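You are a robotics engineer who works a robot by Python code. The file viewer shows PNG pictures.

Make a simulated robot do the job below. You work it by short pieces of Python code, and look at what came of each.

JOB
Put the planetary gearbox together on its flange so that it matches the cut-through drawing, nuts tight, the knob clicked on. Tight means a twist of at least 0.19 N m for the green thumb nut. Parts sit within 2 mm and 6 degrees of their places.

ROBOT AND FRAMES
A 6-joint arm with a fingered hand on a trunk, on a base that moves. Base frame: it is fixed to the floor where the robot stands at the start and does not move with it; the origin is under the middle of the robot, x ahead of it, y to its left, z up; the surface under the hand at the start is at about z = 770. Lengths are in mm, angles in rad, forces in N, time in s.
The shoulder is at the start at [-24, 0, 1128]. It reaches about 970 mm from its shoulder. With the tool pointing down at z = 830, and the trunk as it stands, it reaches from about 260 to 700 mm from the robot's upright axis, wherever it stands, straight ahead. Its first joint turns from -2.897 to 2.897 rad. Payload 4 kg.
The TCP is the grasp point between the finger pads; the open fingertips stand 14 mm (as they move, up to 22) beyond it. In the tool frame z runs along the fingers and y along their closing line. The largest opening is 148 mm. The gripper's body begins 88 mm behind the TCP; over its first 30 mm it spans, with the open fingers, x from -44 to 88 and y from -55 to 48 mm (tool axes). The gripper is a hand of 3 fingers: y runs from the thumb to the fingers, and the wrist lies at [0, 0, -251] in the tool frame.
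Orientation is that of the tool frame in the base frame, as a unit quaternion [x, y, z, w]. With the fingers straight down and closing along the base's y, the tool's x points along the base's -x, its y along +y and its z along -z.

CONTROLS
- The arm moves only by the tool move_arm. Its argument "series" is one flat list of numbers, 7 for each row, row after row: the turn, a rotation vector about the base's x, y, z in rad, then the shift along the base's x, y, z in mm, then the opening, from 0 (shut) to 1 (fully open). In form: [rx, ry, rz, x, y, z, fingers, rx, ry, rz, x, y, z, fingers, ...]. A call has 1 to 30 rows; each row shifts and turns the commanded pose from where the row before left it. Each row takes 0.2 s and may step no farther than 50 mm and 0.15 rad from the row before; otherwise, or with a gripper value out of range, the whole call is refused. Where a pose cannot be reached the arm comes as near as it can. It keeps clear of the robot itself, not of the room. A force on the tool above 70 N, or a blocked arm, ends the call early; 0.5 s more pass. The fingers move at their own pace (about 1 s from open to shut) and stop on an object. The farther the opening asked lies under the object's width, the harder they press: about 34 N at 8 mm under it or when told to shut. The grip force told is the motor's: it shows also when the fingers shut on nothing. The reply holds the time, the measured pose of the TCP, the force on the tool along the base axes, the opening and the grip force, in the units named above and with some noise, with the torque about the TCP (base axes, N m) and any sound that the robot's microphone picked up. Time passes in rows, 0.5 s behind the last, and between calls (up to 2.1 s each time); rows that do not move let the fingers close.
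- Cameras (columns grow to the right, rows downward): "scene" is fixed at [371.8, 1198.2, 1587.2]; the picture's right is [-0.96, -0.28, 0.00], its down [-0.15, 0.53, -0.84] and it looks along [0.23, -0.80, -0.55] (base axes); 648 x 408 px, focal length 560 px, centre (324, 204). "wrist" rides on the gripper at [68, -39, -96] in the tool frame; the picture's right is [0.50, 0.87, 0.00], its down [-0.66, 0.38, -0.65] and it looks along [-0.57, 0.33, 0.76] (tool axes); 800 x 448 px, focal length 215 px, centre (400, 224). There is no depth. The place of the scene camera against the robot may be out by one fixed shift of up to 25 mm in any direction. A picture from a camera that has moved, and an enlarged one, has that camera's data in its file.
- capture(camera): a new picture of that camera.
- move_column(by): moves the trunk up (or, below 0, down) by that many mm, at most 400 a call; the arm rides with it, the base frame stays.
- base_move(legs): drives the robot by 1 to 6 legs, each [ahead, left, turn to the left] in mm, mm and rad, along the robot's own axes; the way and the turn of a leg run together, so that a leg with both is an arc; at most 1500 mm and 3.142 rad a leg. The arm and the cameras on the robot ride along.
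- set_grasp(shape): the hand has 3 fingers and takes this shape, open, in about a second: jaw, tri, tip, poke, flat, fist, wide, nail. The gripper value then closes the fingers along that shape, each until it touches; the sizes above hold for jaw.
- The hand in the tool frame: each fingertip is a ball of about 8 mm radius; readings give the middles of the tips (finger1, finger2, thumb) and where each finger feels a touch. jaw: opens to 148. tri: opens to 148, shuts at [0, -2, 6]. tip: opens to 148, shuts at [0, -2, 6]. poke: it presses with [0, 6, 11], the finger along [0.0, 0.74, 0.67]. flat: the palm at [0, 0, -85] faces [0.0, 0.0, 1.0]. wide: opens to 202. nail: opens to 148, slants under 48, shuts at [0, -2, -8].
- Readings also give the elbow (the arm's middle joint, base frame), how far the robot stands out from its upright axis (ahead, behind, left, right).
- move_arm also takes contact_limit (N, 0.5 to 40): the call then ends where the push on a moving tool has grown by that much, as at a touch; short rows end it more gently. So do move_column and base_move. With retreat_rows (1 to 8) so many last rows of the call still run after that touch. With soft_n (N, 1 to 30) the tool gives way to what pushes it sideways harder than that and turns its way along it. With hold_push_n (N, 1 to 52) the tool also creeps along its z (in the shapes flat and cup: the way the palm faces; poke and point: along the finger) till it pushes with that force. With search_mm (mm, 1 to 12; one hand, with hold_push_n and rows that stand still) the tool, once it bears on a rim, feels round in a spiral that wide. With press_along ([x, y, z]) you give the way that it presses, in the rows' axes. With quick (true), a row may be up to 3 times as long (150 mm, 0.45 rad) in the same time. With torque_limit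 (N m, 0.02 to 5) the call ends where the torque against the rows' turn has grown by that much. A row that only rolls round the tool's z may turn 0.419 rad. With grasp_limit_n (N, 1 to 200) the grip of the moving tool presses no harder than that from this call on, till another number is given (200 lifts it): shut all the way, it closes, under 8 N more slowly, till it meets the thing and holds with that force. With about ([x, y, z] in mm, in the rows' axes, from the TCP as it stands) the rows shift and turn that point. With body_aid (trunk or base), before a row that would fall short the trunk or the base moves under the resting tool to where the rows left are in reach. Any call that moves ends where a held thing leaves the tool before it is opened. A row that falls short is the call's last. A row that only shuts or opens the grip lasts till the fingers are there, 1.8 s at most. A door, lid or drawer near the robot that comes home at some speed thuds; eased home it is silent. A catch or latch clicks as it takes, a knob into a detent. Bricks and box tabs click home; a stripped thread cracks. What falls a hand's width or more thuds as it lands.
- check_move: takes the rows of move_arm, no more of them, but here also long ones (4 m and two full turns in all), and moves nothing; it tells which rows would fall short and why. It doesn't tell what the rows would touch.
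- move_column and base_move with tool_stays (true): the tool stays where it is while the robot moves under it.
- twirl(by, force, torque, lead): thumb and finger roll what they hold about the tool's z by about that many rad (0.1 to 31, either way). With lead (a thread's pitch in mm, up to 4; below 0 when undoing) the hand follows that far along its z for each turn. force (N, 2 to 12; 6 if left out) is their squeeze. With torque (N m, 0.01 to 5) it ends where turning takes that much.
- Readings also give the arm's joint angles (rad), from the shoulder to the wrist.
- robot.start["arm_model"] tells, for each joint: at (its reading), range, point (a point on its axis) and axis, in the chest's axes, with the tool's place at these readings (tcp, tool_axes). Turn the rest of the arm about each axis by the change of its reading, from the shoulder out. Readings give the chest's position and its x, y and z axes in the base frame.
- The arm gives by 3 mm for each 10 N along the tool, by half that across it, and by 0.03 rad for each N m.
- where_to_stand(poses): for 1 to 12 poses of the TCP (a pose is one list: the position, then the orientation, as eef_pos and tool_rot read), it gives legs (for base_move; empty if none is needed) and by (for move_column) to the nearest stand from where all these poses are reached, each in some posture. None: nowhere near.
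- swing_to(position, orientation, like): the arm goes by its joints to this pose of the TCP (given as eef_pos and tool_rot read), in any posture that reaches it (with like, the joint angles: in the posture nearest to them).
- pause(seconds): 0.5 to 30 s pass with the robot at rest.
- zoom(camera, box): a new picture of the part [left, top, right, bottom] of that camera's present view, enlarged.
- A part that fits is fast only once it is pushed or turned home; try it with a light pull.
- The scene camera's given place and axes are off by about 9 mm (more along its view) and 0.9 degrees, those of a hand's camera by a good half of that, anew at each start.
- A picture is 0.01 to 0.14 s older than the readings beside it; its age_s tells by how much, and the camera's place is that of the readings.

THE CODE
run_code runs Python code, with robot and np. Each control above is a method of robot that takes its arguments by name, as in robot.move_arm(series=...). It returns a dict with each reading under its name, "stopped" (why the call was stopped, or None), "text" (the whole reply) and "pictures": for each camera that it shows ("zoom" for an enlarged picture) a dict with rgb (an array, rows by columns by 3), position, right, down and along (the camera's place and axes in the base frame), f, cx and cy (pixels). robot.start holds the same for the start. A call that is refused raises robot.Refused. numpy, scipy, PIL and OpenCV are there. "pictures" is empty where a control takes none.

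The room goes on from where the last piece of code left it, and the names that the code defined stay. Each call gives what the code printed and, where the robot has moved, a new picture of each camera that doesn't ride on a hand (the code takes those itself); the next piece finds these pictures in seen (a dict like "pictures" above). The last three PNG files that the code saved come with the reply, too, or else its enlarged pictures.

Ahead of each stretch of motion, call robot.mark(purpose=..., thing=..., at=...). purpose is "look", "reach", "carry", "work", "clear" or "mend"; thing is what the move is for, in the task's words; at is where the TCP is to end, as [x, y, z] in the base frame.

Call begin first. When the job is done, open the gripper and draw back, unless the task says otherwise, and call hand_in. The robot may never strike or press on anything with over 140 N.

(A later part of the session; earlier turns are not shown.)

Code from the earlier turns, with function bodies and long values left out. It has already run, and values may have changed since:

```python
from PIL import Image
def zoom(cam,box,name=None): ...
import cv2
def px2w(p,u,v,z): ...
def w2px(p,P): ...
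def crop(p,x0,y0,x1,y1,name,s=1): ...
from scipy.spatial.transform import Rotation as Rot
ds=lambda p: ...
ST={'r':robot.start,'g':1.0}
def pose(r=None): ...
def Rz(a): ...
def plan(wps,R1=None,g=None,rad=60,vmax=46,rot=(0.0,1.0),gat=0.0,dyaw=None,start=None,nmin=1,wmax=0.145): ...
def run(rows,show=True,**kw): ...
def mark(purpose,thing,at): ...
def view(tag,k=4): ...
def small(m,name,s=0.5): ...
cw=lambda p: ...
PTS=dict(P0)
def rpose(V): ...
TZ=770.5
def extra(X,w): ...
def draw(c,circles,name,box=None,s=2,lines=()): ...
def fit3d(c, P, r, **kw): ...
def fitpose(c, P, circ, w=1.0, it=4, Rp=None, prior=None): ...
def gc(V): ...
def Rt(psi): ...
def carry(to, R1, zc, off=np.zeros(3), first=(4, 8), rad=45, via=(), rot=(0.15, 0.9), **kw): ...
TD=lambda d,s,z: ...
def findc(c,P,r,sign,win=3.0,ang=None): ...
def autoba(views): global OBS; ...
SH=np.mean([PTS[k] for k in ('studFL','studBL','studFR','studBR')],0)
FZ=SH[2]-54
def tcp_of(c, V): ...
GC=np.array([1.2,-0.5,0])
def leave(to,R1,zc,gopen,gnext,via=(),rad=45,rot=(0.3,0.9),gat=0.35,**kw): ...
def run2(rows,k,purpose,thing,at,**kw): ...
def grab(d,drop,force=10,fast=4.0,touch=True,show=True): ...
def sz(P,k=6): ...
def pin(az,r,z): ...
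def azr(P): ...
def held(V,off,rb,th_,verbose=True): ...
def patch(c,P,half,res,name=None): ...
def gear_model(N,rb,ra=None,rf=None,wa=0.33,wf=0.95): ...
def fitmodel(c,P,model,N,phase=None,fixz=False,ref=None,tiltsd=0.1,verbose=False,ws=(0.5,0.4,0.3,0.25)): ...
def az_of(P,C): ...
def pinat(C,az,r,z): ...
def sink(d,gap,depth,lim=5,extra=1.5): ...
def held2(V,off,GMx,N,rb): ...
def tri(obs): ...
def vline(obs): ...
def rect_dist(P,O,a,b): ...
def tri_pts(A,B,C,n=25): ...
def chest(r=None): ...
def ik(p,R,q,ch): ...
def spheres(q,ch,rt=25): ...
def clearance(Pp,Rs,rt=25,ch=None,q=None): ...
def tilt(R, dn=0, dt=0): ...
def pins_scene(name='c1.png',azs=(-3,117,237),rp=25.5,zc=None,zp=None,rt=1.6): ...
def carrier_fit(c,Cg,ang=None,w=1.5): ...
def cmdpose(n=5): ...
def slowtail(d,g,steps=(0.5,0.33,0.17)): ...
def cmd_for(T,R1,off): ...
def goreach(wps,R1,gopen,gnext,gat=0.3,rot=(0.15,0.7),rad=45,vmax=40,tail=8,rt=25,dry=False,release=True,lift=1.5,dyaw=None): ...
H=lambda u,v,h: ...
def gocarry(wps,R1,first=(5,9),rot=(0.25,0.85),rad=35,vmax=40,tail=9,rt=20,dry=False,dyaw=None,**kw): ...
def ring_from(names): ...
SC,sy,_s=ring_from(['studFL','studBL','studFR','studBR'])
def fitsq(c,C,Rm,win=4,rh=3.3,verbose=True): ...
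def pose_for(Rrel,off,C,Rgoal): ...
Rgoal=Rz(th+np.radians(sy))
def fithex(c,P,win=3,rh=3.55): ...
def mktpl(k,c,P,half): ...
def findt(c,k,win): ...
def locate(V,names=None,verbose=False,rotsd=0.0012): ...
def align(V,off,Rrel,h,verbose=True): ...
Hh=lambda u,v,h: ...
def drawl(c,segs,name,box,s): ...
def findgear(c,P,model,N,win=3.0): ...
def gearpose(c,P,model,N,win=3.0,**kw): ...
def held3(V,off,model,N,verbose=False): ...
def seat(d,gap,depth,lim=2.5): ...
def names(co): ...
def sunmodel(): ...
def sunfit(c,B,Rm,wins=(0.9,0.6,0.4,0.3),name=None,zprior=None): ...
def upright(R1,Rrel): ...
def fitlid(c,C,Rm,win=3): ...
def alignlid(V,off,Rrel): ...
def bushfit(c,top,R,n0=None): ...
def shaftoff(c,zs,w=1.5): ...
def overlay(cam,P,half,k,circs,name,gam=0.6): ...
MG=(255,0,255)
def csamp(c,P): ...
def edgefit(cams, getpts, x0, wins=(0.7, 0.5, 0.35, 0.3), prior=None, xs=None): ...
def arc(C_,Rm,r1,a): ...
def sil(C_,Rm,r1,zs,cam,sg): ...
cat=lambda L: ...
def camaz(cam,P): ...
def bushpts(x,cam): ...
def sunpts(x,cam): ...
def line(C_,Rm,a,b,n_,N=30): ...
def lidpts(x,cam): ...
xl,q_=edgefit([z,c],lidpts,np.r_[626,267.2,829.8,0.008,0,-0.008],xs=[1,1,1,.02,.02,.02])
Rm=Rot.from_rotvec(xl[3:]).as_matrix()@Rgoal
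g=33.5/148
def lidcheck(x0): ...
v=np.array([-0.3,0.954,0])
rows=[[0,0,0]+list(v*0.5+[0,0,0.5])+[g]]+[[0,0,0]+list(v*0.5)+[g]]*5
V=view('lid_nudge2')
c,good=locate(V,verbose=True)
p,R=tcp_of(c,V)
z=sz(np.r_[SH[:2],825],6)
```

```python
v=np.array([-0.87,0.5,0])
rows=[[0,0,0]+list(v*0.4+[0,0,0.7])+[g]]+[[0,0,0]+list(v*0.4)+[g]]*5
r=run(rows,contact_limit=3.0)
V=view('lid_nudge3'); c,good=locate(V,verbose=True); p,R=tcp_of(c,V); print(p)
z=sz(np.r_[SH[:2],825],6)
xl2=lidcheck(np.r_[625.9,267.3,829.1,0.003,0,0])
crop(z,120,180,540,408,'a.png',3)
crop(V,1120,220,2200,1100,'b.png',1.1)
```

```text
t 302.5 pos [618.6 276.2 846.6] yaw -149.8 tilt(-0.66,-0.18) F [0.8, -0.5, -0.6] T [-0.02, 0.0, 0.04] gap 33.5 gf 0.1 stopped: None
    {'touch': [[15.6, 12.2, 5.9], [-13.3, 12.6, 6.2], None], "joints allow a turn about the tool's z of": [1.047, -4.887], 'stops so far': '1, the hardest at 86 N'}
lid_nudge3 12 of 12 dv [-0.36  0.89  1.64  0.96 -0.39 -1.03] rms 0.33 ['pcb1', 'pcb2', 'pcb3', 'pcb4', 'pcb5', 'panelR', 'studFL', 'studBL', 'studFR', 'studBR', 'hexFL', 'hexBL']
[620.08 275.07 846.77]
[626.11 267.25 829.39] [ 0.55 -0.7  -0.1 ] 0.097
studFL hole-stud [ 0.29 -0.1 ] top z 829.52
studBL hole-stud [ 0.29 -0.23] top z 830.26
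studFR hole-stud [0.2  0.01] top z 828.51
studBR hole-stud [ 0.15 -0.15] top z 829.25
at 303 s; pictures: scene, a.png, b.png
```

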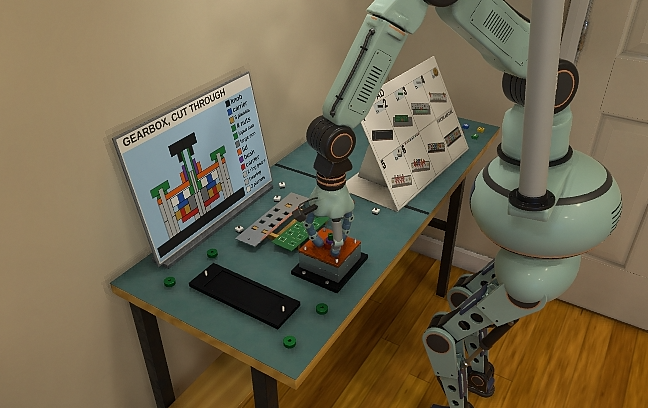

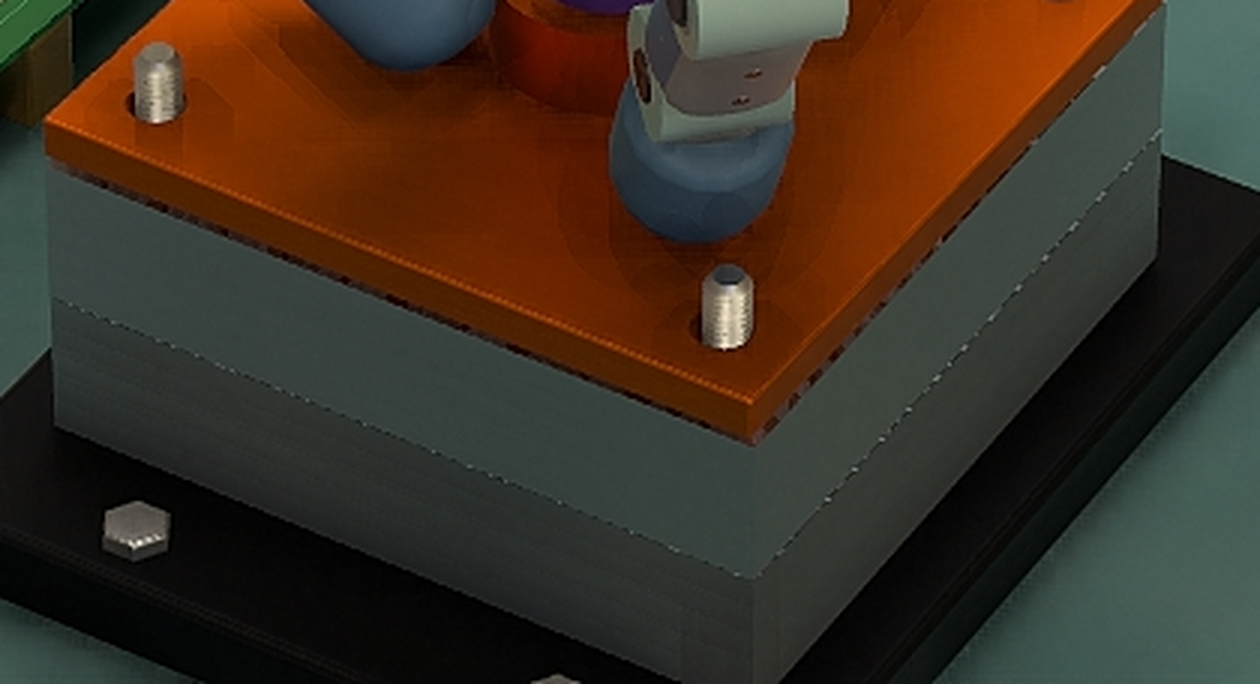

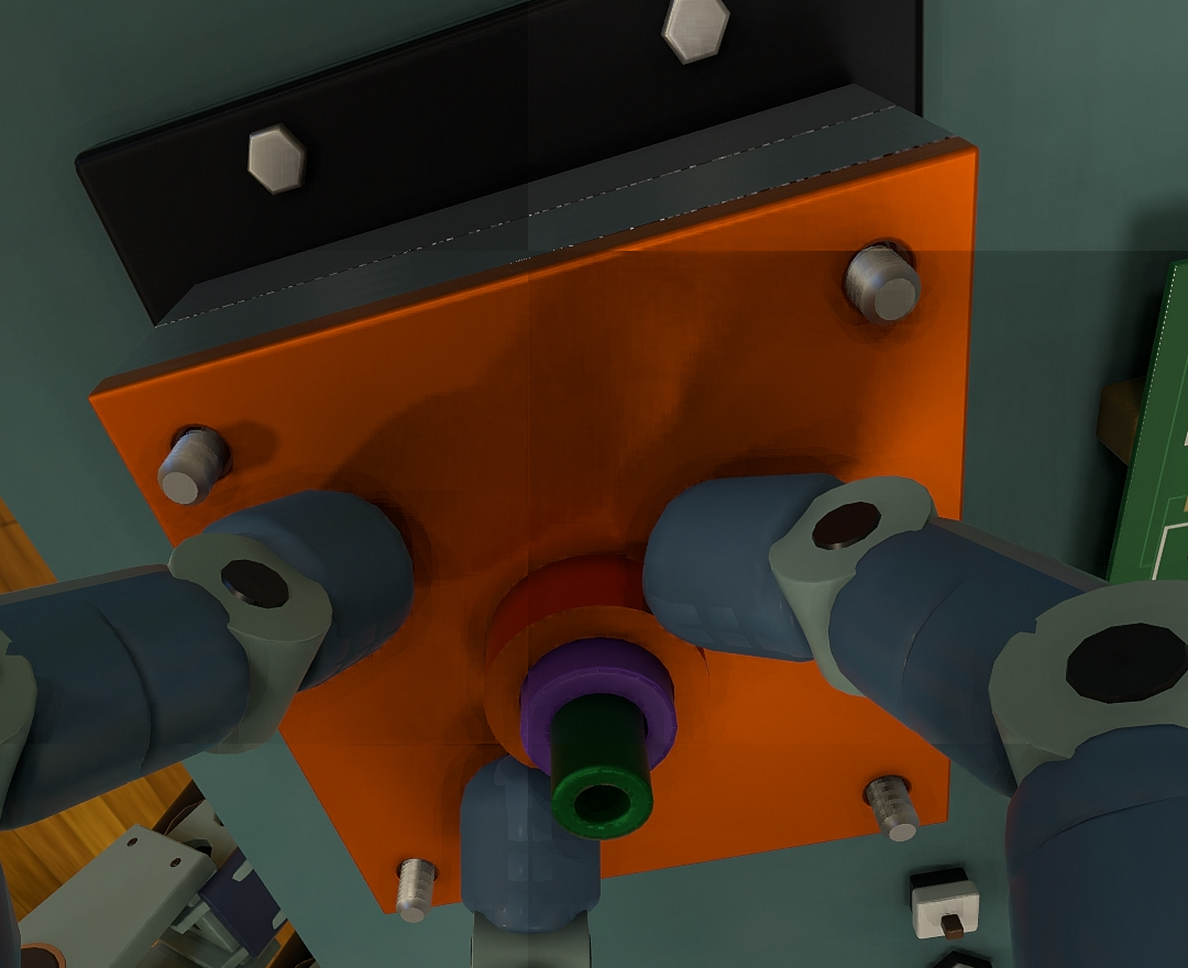

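```python
v=np.array([-0.95,0.3,0])
rows=[[0,0,0]+list(v*0.4+[0,0,-0.12])+[g]]*5
r=run(rows,contact_limit=3.0)
V=view('lid_nudge4'); c,good=locate(V,verbose=True); p,R=tcp_of(c,V); print(p)
z=sz(np.r_[SH[:2],825],6)
xl2=lidcheck(np.r_[625.9,267.3,829.1,0.003,0,0])
crop(z,120,180,540,408,'a.png',3)
crop(V,1120,220,2200,1100,'b.png',1.1)
```

```text
t 303.8 pos [617.2 276.7 846.7] yaw -149.9 tilt(-0.66,-0.18) F [1.0, -0.7, 0.4] T [0.03, -0.01, 0.0] gap 33.5 gf 0.0 stopped: None
    {'touch': [[17.5, 12.6, 6.6], None, None], "joints allow a turn about the tool's z of": [1.047, -4.887], 'stops so far': '1, the hardest at 86 N'}
lid_nudge4 11 of 11 dv [-1.86 -0.18  0.58  0.7   0.43 -0.49] rms 0.31 ['pcb1', 'pcb2', 'pcb3', 'pcb4', 'pcb5', 'studFL', 'studBL', 'studFR', 'studBR', 'hexFL', 'hexBL']
[617.51 276.   847.42]
[625.8  267.33 828.85] [ 0.16  0.17 -0.2 ] 0.059
studFL hole-stud [0.07 0.03] top z 829.07
studBL hole-stud [ 0.03 -0.24] top z 828.78
studFR hole-stud [-0.16  0.17] top z 828.93
studBR hole-stud [-0.24 -0.13] top z 828.64
at 304 s; pictures: scene, a.png, b.png
```

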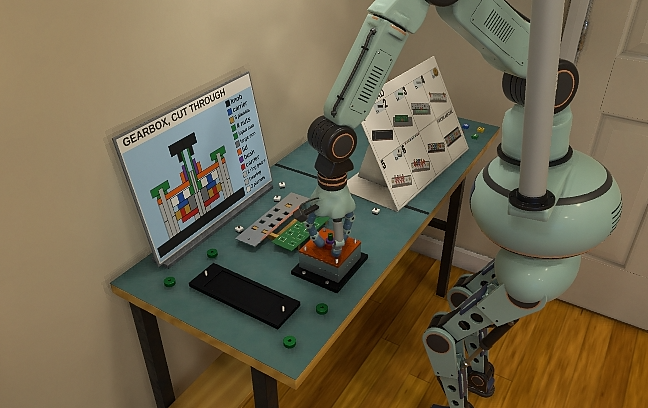

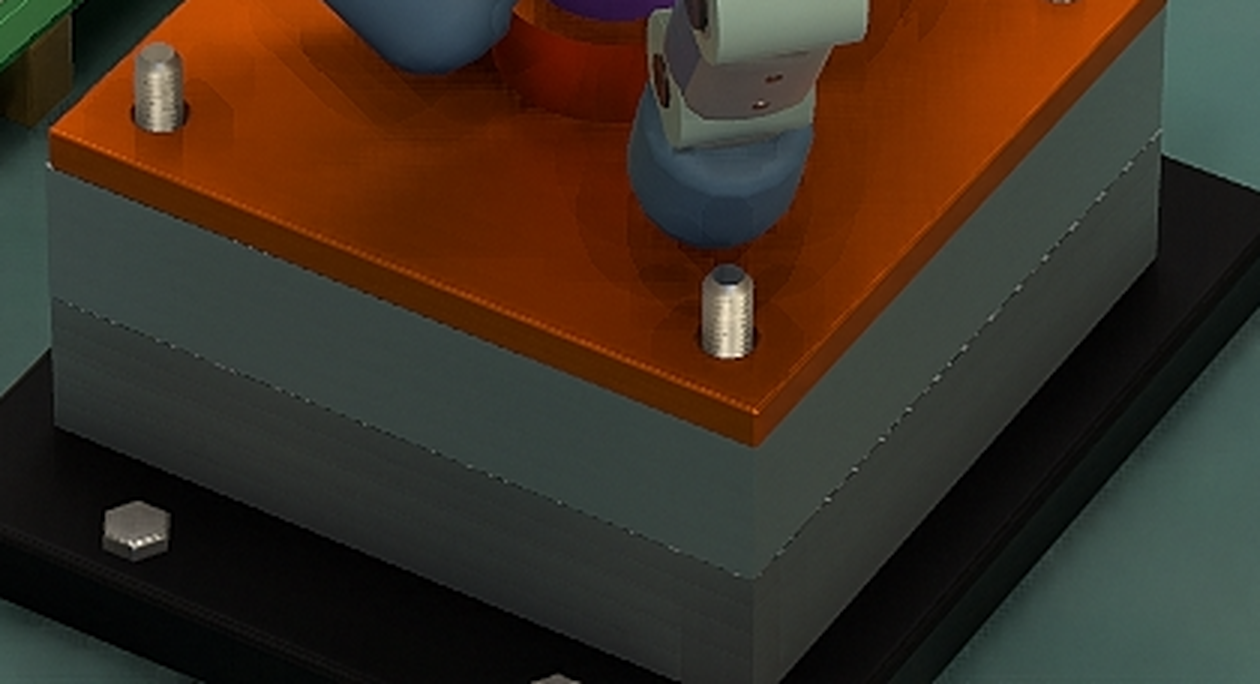

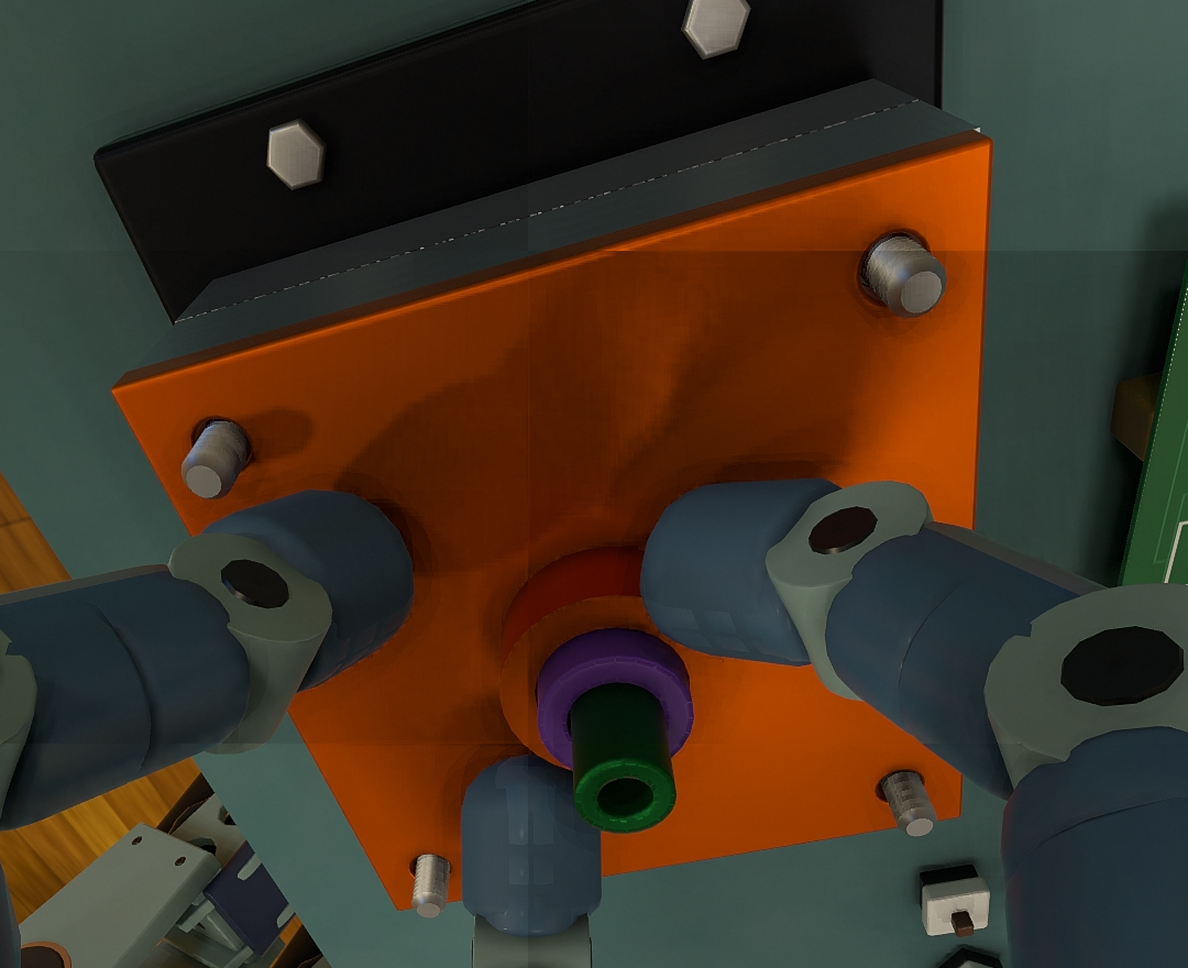

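```python
LZ=828.9
NA=np.r_[PTS['nutA'][:2],TZ+13]; R1=Rt(-90)
tgt=NA-R1@GC; tgt[2]=805
pc=cmdpose(3); Rn=pose()[1]; gg=36/148; ST['g']=gg
st=pc+[3,-3,3]
rows,Pp,Rs=plan([np.r_[st[:2],893],np.r_[tgt[:2],885],tgt+[0,0,8]],R1,rad=25,start=(st,Rn),rot=(0.25,0.8),vmax=36)
clearance(Pp,Rs,rt=26); print([ds(x)+(round(x[2]),) for x in Pp])
al=[[0,0,0,3,-3,3,gg]]+rows.tolist()+slowtail([0,0,-8],gg,(0.65,0.35))
mark('reach','thumb nut 1',tgt)
r=run(al)
V=view('nA_pre'); small(V,'a.png',0.5); crop(V,1450,600,1750,900,'b.png',3.5)
z=sz(np.r_[SH[:2],835],6); Image.fromarray(cv2.resize(z['rgb'],None,fx=2,fy=2,interpolation=cv2.INTER_CUBIC)).save('c.png')
```

```text
{'card': (222.0, 'finger', 0), 'gusset': (301.5, 'finger', 0), 'wall': (329.7, 'finger', 2), 'board': (277.6, 'finger', 0)} ikerr 0.0 q min [-1.17  0.62  0.    1.46 -0.19  0.57  1.29] max [-0.97  0.93  0.    1.83 -0.16  0.79  1.9 ]
[(91.9, 425.7, 848), (91.9, 425.7, 855), (91.9, 425.8, 871), (88.0, 435.3, 889), (79.6, 455.6, 891), (71.2, 476.2, 890), (62.8, 496.8, 889), (54.3, 517.3, 887), (45.9, 537.8, 885), (40.3, 551.5, 870), (39.9, 552.6, 848), (39.9, 552.6, 829), (39.9, 552.6, 817), (39.9, 552.6, 813)]
t 307.4 pos [601.9 410.  805.5] yaw -105.4 tilt(0.14,-0.18) F [0.5, -0.9, 0.5] T [0.03, 0.0, -0.01] gap 36.4 gf 0.0 stopped: None
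    {"joints allow a turn about the tool's z of": [1.571, -4.189], 'stops so far': '1, the hardest at 86 N'}
at 307 s; pictures: scene, a.png, b.png, c.png
```

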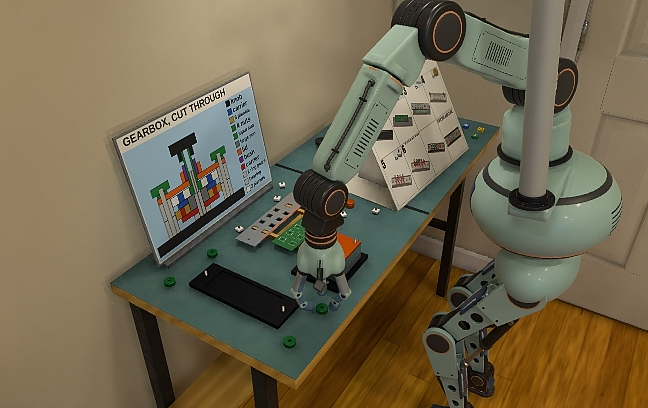

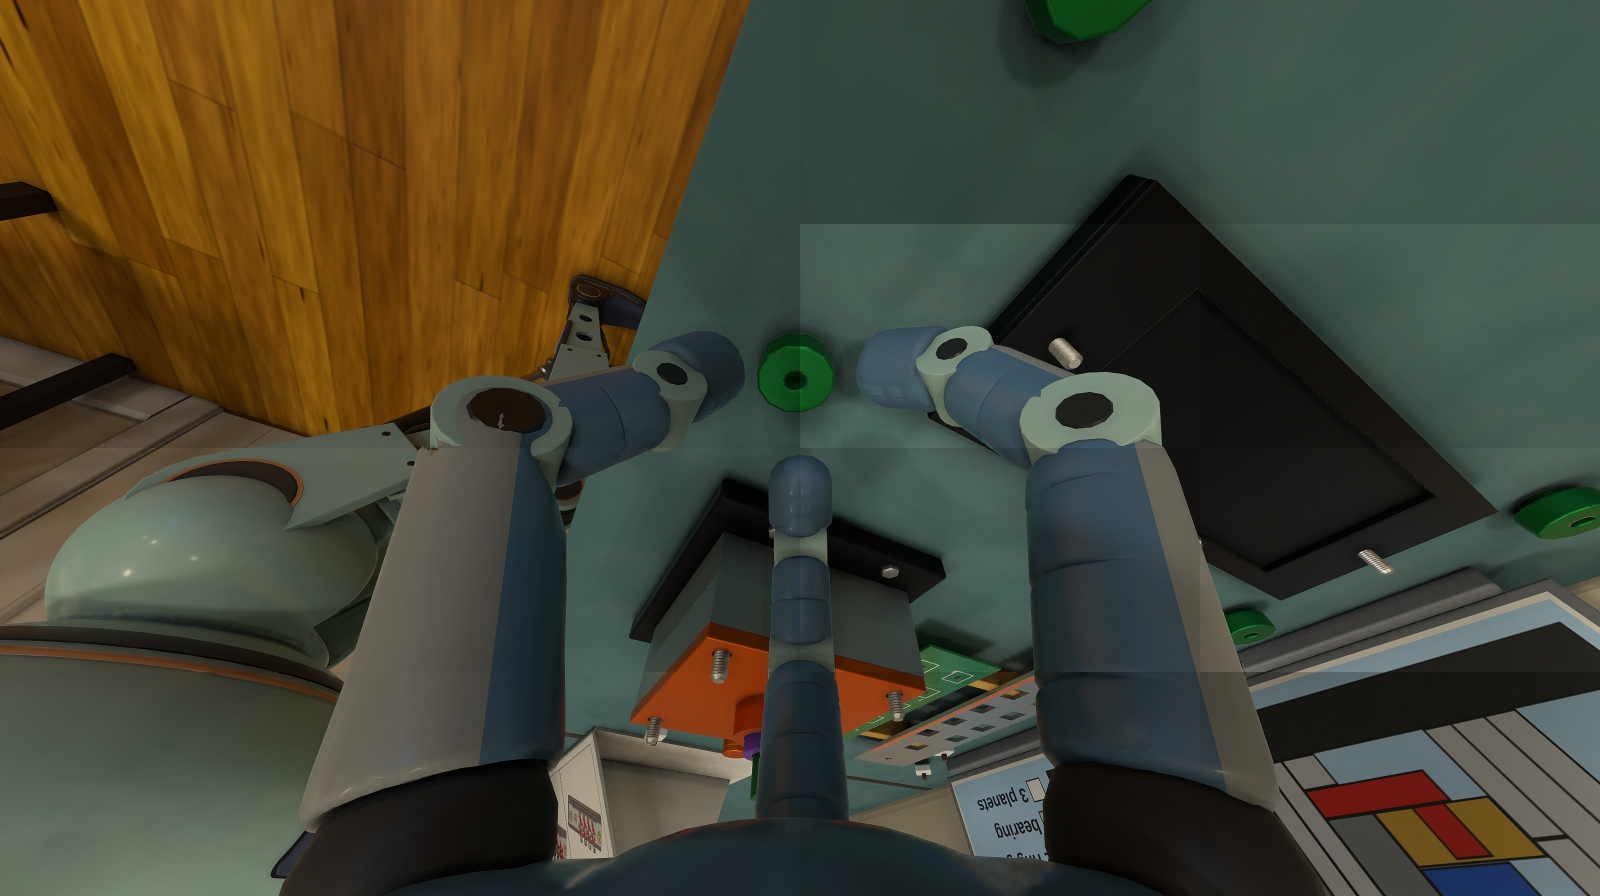

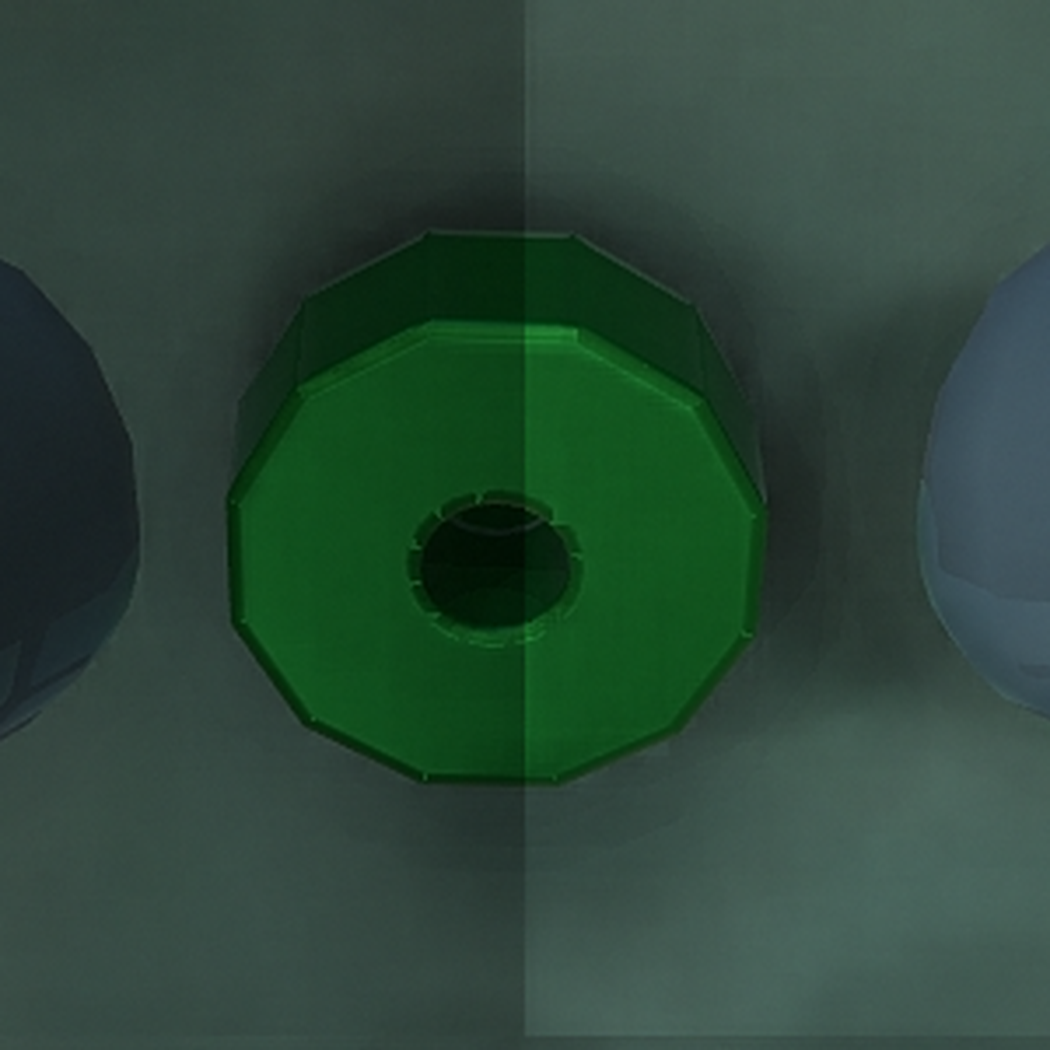

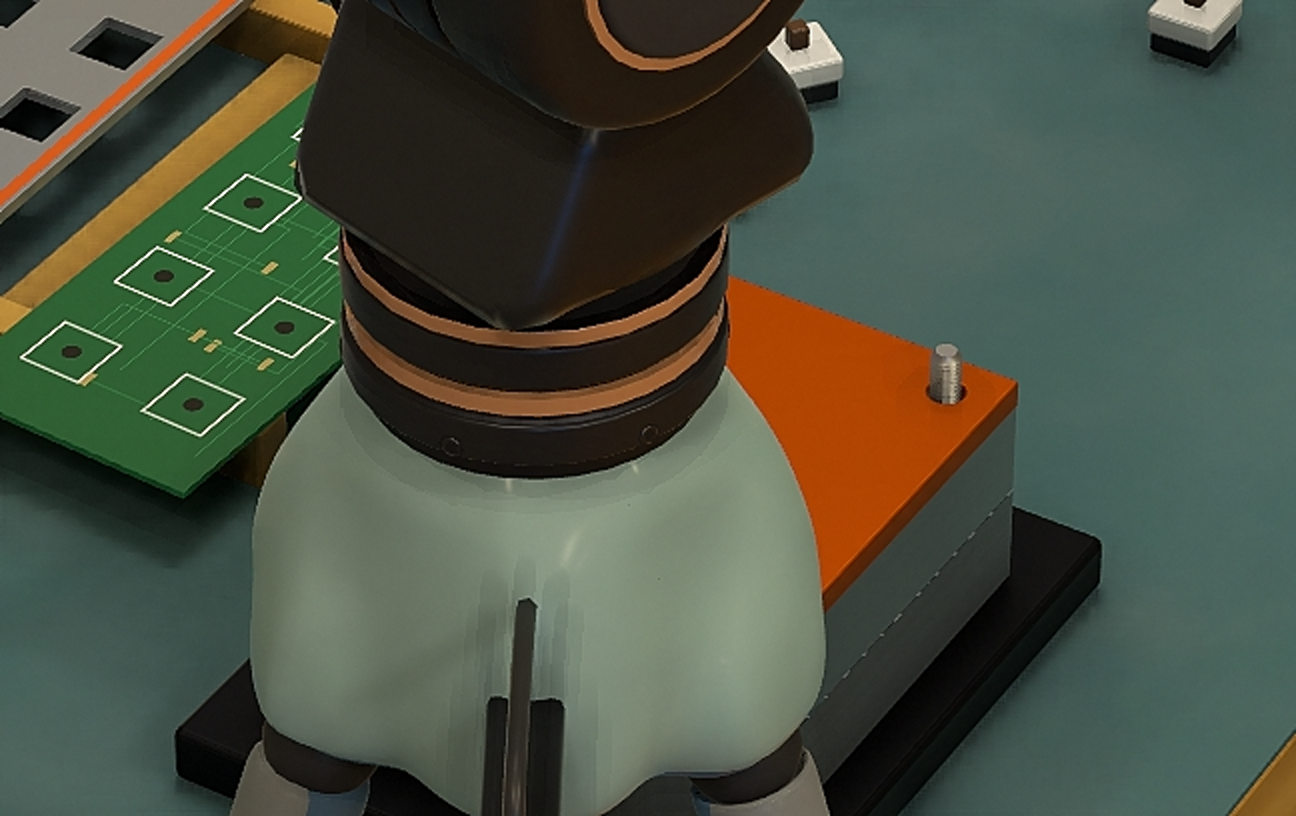

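```python
c=cw(V)
def poly(C_,Rm,ap,dz,faces,N=12,half=0.75):
    L=[]
    for i in faces:
        t=2*np.pi*i/N; e=np.array([np.cos(t),np.sin(t),0]); tg=np.array([-e[1],e[0],0]); hl=ap*np.tan(np.pi/N)*half
        L.append(line(C_,Rm,ap*e-hl*tg+[0,0,dz],ap*e+hl*tg+[0,0,dz],e,7))
    return cat(L)
def nutpts0(x,cam):
    C_=np.r_[x[:2],783.6]; Rm=Rz(A0+x[2])
    return cat([poly(C_,Rm,x[3],-0.5,[-1,0,1,3,4,5,6,7,8,9]),poly(C_,Rm,x[3],-x[5],[-1,0,1,2,-2]),arc(C_-[0,0,0.4],Rm,x[4],np.arange(-100,100,8.))])
t0=px2w(c,1450+496/3.5,600+568/3.5,783.6); A0=np.radians(camaz(c,t0))
xn,q_=edgefit([c],nutpts0,[t0[0],t0[1],0,12,3.3,8.5],xs=[1,1,.1,1,1,1]); print(xn,q_,np.degrees(A0+xn[2]))
X_,_,_=nutpts0(xn,c); o=cv2.resize(c['rgb'][640:850,1490:1700],None,fx=5,fy=5,interpolation=cv2.INTER_CUBIC); o=(255*(o/255.)**0.6).astype(np.uint8)
for q_ in (w2px(c,X_)-[1490,640])*5: cv2.circle(o,(int(q_[0]),int(q_[1])),2,MG,-1)
Image.fromarray(o).save('a.png')
u=w2px(c,PTS['studFL']-[0,0,5]); zz=zoom('wrist',[u[0]/4-66.7,u[1]/4-37.3,u[0]/4+66.7,u[1]/4+37.3]); crop(zz,330,150,470,300,'b.png',6)
print(w2px(cw(zz),PTS['studFL']),w2px(cw(zz),PTS['studFL']-[0,0,9.2]))
print(np.r_[xn[:2],783.6]-gc(V))
```

```text
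[600.8  411.18  -0.02  11.99   3.31   8.56] 0.029 102.36417715777884
[394.41 267.64] [404.04 188.38]
[ -1.22  -0.26 -22.37]
at 307 s; pictures: a.png, b.png
```

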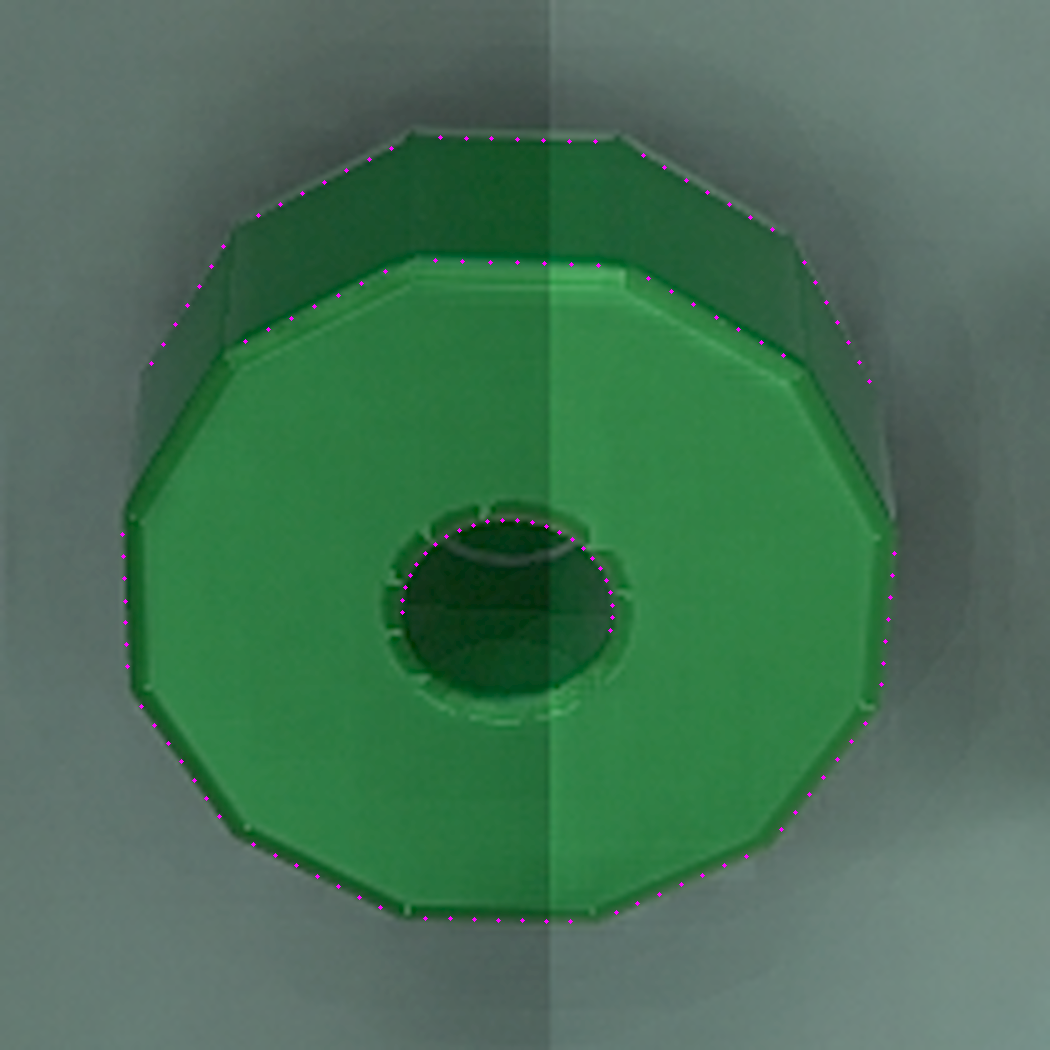

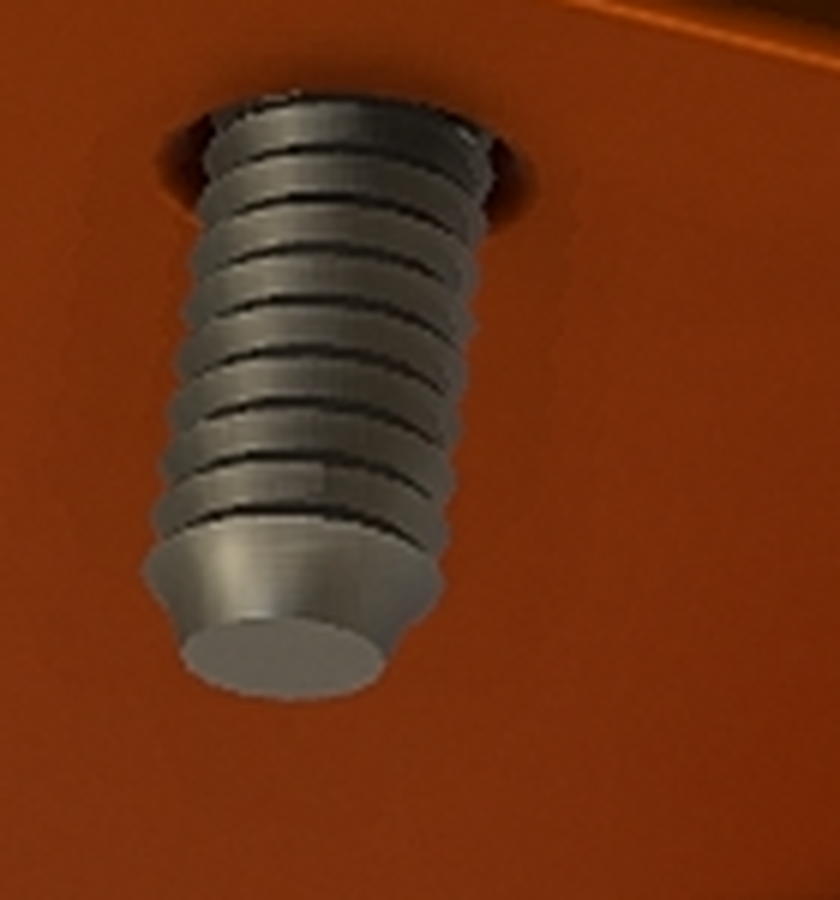

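```python
def nutpts(x,cam):
    C_=x[:3]; Rm=Rot.from_rotvec([-x[4],x[3],0]).as_matrix()@Rz(x[5]); A=np.radians(camaz(cam,C_)); k0=int(np.round((NUT['A']-NUT['ph'])/(np.pi/6)))
    F=[k0+i for i in NUT['faces']]; Fb=[k0+i for i in NUT['near']]
    return cat([poly(C_,Rm,12.0,-0.5,F),poly(C_,Rm,12.0,-8.55,Fb),arc(C_-0.4*Rm[:,2],Rm,3.31,np.degrees(NUT['A']-NUT['ph'])+np.arange(-100,100,8.))])
NUT={}
def nutfit(c,top,held=True,name=None,n0=(0,0),win=2.5):
    f=findc(c,top,3.5,0,win=win); t0=f[0]; A=np.radians(camaz(c,t0)); best=None
    NUT['faces']=[0,3,4,8,9,-1,1] if held else [-1,0,1,3,4,5,6,7,8,9]; NUT['near']=[-1,0,1] if held else [-2,-1,0,1,2]
    for dph in (-10,0,10):
        NUT['A']=A; NUT['ph']=A+np.radians(dph)
        x,q_=edgefit([c],nutpts,np.r_[t0,n0,NUT['ph']],xs=[1,1,1,.05,.05,.1],wins=(0.6,0.4,0.3))
        if best is None or q_<best[1]: best=(x,q_,NUT['ph'])
    x,q_,NUT['ph']=best; n=np.r_[x[3:5],1]; n/=np.linalg.norm(n); print('nut top',x[:3],'tilt',np.degrees(x[3:5]),'phase %.1f (to camera %.1f)'%(np.degrees(x[5])%30,(np.degrees(x[5]-A)+15)%30-15),'res',q_)
    if name:
        u=w2px(c,x[:3]).astype(int)-[130,150]; o=cv2.resize(c['rgb'][u[1]:u[1]+270,u[0]:u[0]+260],None,fx=3.5,fy=3.5,interpolation=cv2.INTER_CUBIC); o=(255*(o/255.)**0.6).astype(np.uint8)
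        for q2 in (w2px(c,nutpts(x,c)[0])-u)*3.5: cv2.circle(o,(int(q2[0]),int(q2[1])),1,MG,-1)
        Image.fromarray(o).save(name)
    return x[:3],n,x[5]
top,n,ph=nutfit(c,np.r_[xn[:2],783.6],held=False); d=top-gc(V); print(d)
g=ST['g']
mark('reach','thumb nut 1',[600.8,409.8,786])
r=run(slowtail([d[0],d[1],d[2]+2.7],g,(0.3,0.35,0.23,0.12)))
r=run([[0,0,0,0,0,0,0]],grasp_limit_n=10)
if r['grasp_force']<7: r=run([[0,0,0,0,0,0,0]]*2)
V=view('nA_grip'); c=cw(V); p,R=rpose(V)
top,n,ph=nutfit(c,p+R@[1.2,0,2.7],name='a.png'); off=R.T@(top-p); print(off)
```

```text
nut top [600.81 411.11 783.47] tilt [-0.05  0.21] phase 12.4 (to camera -0.8) res 0.026
[ -1.21  -0.32 -22.5 ]
t 308.5 pos [602.9 410.3 785.4] yaw -105.4 tilt(0.14,-0.18) F [0.3, -0.3, 0.2] T [0.01, -0.02, 0.0] gap 36.4 gf 0.1 stopped: None
    {"joints allow a turn about the tool's z of": [1.571, -4.189], 'stops so far': '1, the hardest at 86 N'}
t 310.0 pos [603.  410.2 785.4] yaw -105.4 tilt(0.14,-0.18) F [0.3, -0.1, 0.0] T [-0.03, 0.04, -0.02] gap 19.9 gf 7.2 stopped: None
    {'mean force': [-0.09, 0.13, 0.25], 'touch': [[12.2, 7.3, 5.1], [-9.8, 6.4, 5.3], [-0.1, -11.1, 6.4]], "joints allow a turn about the tool's z of": [1.571, -4.189], 'stops so far': '1, the hardest at 86 N'}
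nut top [604.4  410.87 784.3 ] tilt [0.51 0.12] phase 14.5 (to camera -1.3) res 0.028
[2.17 1.18 1.63]
at 310 s; pictures: scene, a.png
```

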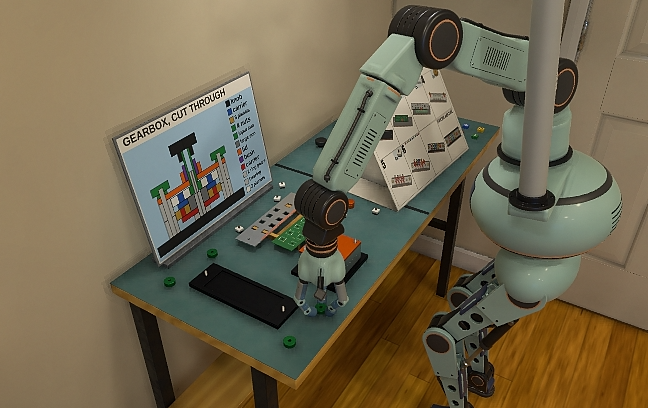

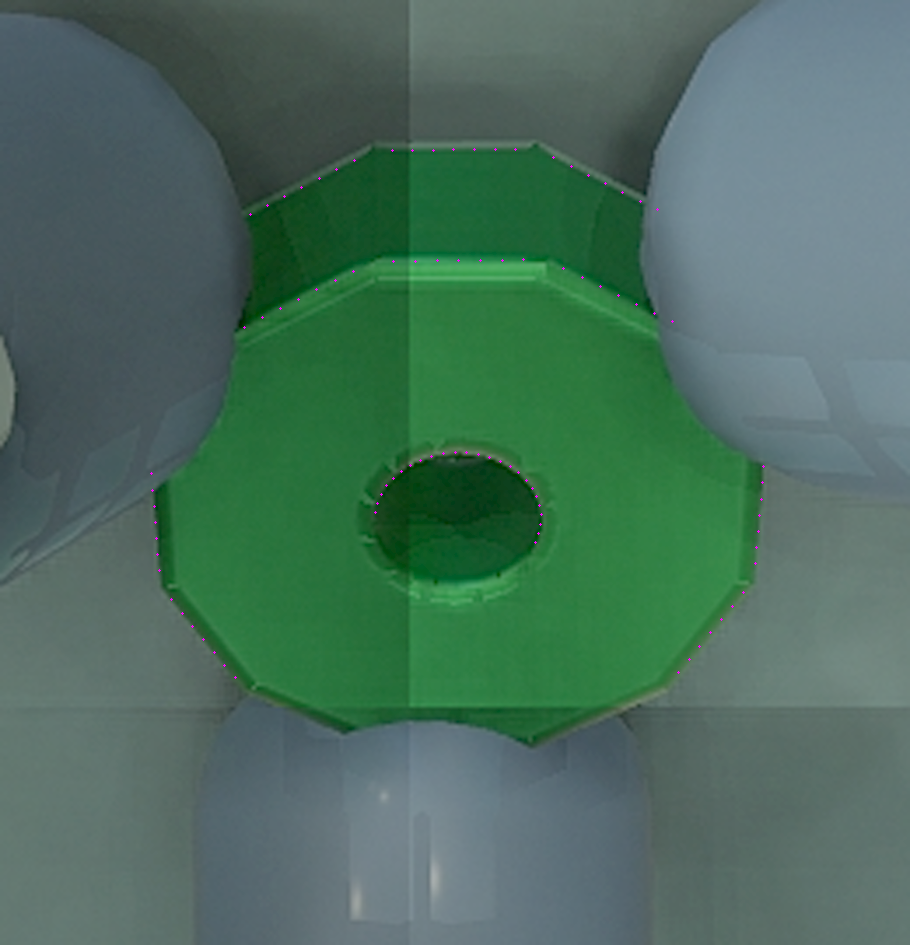

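```python
SP=PTS['studFR'].copy(); R1=Rt(-45)
tgt=SP+[0,0,2.5+13]-R1@off-np.array([0.6,-0.3,0]); print(tgt)
wps=[[860],TD(48,470,880),[tgt[0],tgt[1],880],tgt]
al=gocarry(wps,R1,rot=(0.25,0.85),vmax=36,tail=6,rad=25,rt=20,dry=True)
mark('carry','thumb nut 1',tgt-[0,0,4])
r=run(al)
V=view('nA_over'); small(V,'b.png',0.5)
c,good=locate(V,verbose=True); p,R=tcp_of(c,V); print(p,cmdpose(5))
top,n,ph=nutfit(c,p+R@off,name='a.png'); off=R.T@(top-p); bot=top-13*n; print(off,bot,'to stud',SP-bot)
```

```text
[576.12 237.25 855.32]
{'card': (207.3, 'finger', 13), 'gusset': (280.3, 'finger', 13), 'wall': (363.0, 'finger', 12), 'board': (311.4, 'finger', 13)} ikerr 0.0 q min [-1.17  0.54  0.    1.46 -0.25  0.45  0.39] max [-0.98  0.96  0.    2.05 -0.18  0.75  1.31]
17 [(38.9, 552.4, 799), (38.9, 552.4, 807), (38.9, 552.4, 825), (39.2, 549.7, 850), (41.3, 531.0, 865), (43.9, 506.7, 871), (46.7, 482.3, 877), (49.5, 457.4, 880), (52.5, 432.4, 880), (55.5, 407.4, 880), (58.0, 386.7, 876), (58.8, 379.8, 866), (58.8, 379.6, 861)]
t 313.7 pos [576.6 237.7 855.7] yaw -60.0 tilt(-0.02,-0.26) F [0.4, -0.1, 0.1] T [0.02, -0.02, 0.0] gap 21.6 gf 6.7 stopped: None
    {'touch': [[11.7, 6.9, 5.3], [-9.7, 5.6, 5.5], [-0.3, -10.7, 6.0]], "joints allow a turn about the tool's z of": [2.618, -3.316], 'stops so far': '1, the hardest at 86 N'}
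nA_over 6 of 6 dv [-0.13 -0.87  1.23  0.54  0.35 -1.12] rms 0.16 ['pcb1', 'pcb2', 'pcb3', 'pcb4', 'studFL', 'studBR']
[578.09 236.64 856.73] [576.16 237.37 855.4 ]
nut top [577.88 238.87 855.22] tilt [-0.36  0.51] phase 29.4 (to camera -1.1) res 0.026
[2.04 0.93 1.5 ] [577.96 238.75 842.23] to stud [-1.3   0.67 -4.03]
at 314 s; pictures: scene, b.png, a.png
```

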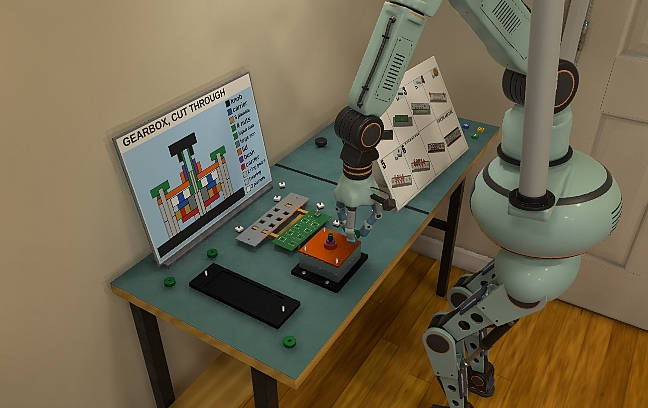

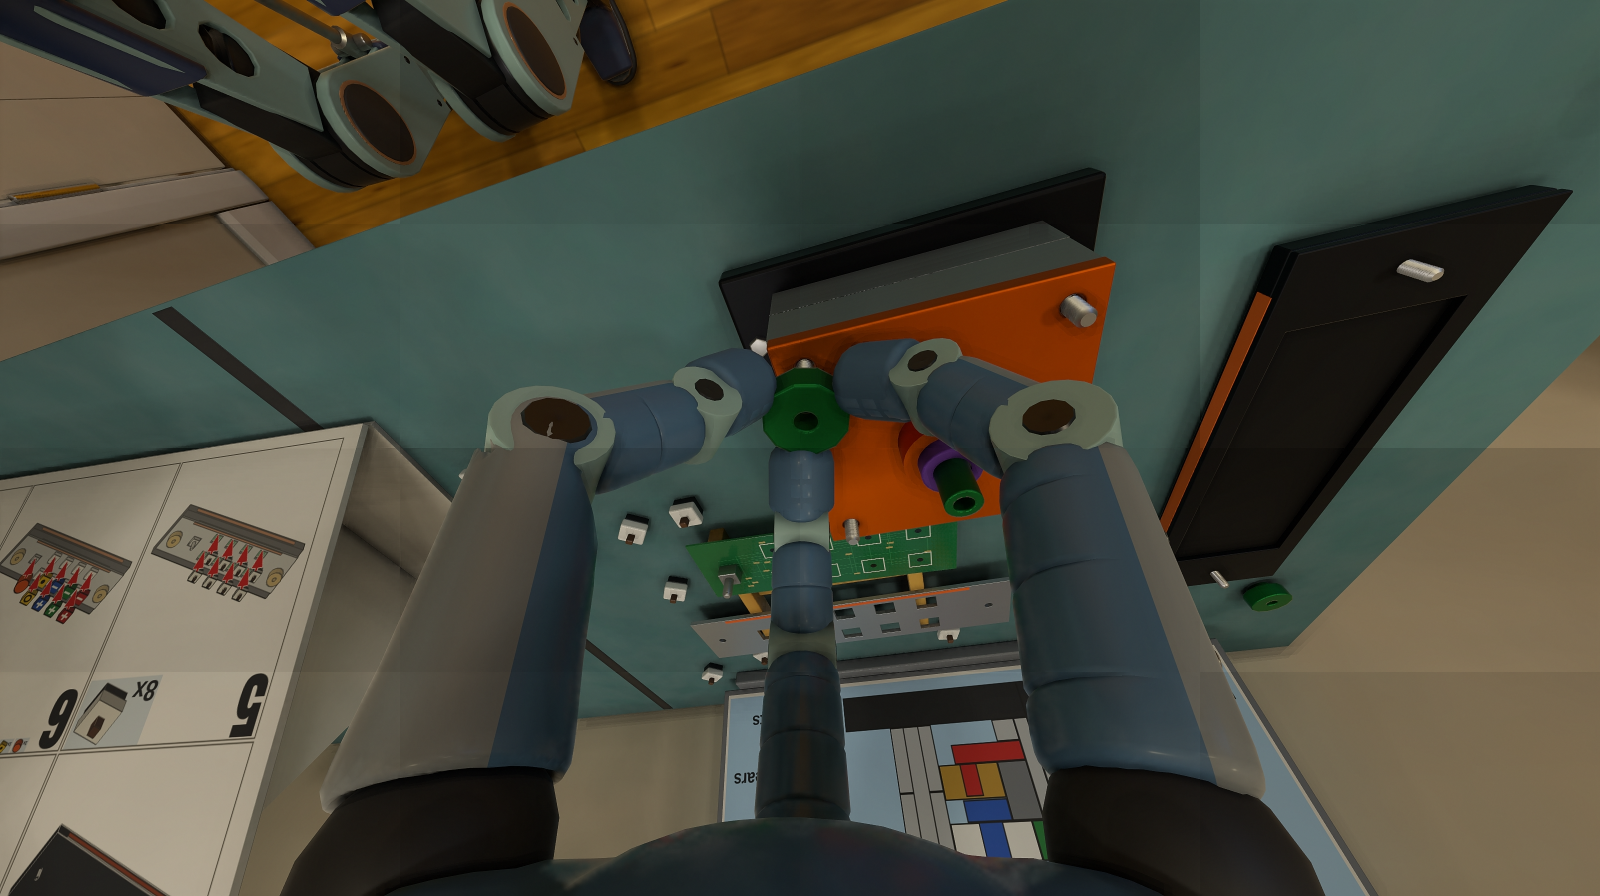

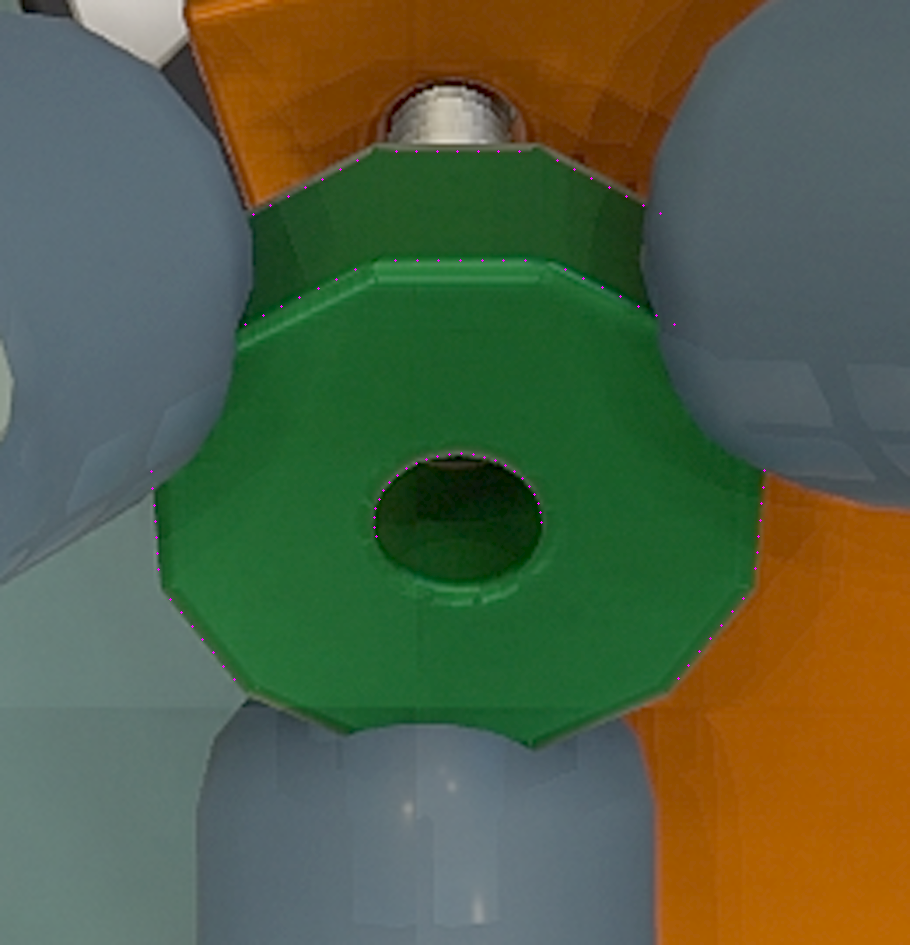

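```python
g=0
rows=[[0,0,0,-1.05,0.6,-2.2,g],[0,0,0,0,0,-1.3,g]]+[[0,0,0,0,0,-1.3,g]]*7
r=run(rows,contact_limit=2.0)
V=view('nA_down'); c,good=locate(V,verbose=True); p,R=tcp_of(c,V); print(p,cmdpose(5))
top,n,ph=nutfit(c,p+R@off,name='a.png'); off=R.T@(top-p); bot=top-13*n; print(off,bot,'to stud',SP-bot)
```

```text
t 315.4 pos [574.4 237.7 848.7] yaw -60.0 tilt(-0.02,-0.26) F [0.6, 0.0, -0.6] T [0.02, 0.0, 0.01] gap 20.3 gf 8.0 stopped: stopped in row 6: the force on the tool changed by as much as was asked; the commanded pose now lies on the row's line, as far along as the tool got
    {'touch': [[10.7, 7.1, 4.6], [-12.0, 5.9, 4.9], [-0.3, -10.9, 5.8]], "joints allow a turn about the tool's z of": [2.618, -3.316], 'stops so far': '1, the hardest at 86 N', 'stopped in row 6': "the force on the tool changed by as much as was asked; the commanded pose now lies on the row's line, as far along as the tool got"}
nA_down 4 of 4 dv [ 0.1  -0.08 -0.8  -0.11  0.05  0.11] rms 0.14 ['pcb1', 'pcb3', 'studFL', 'studBR']
[576.16 237.57 848.67] [575.23 238.18 849.03]
nut top [576.17 239.68 846.93] tilt [-0.06  0.71] phase 29.7 (to camera -1.0) res 0.034
[1.83 1.06 1.74] [576.18 239.51 833.93] to stud [ 0.48 -0.1   4.27]
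at 315 s; pictures: scene, a.png
```

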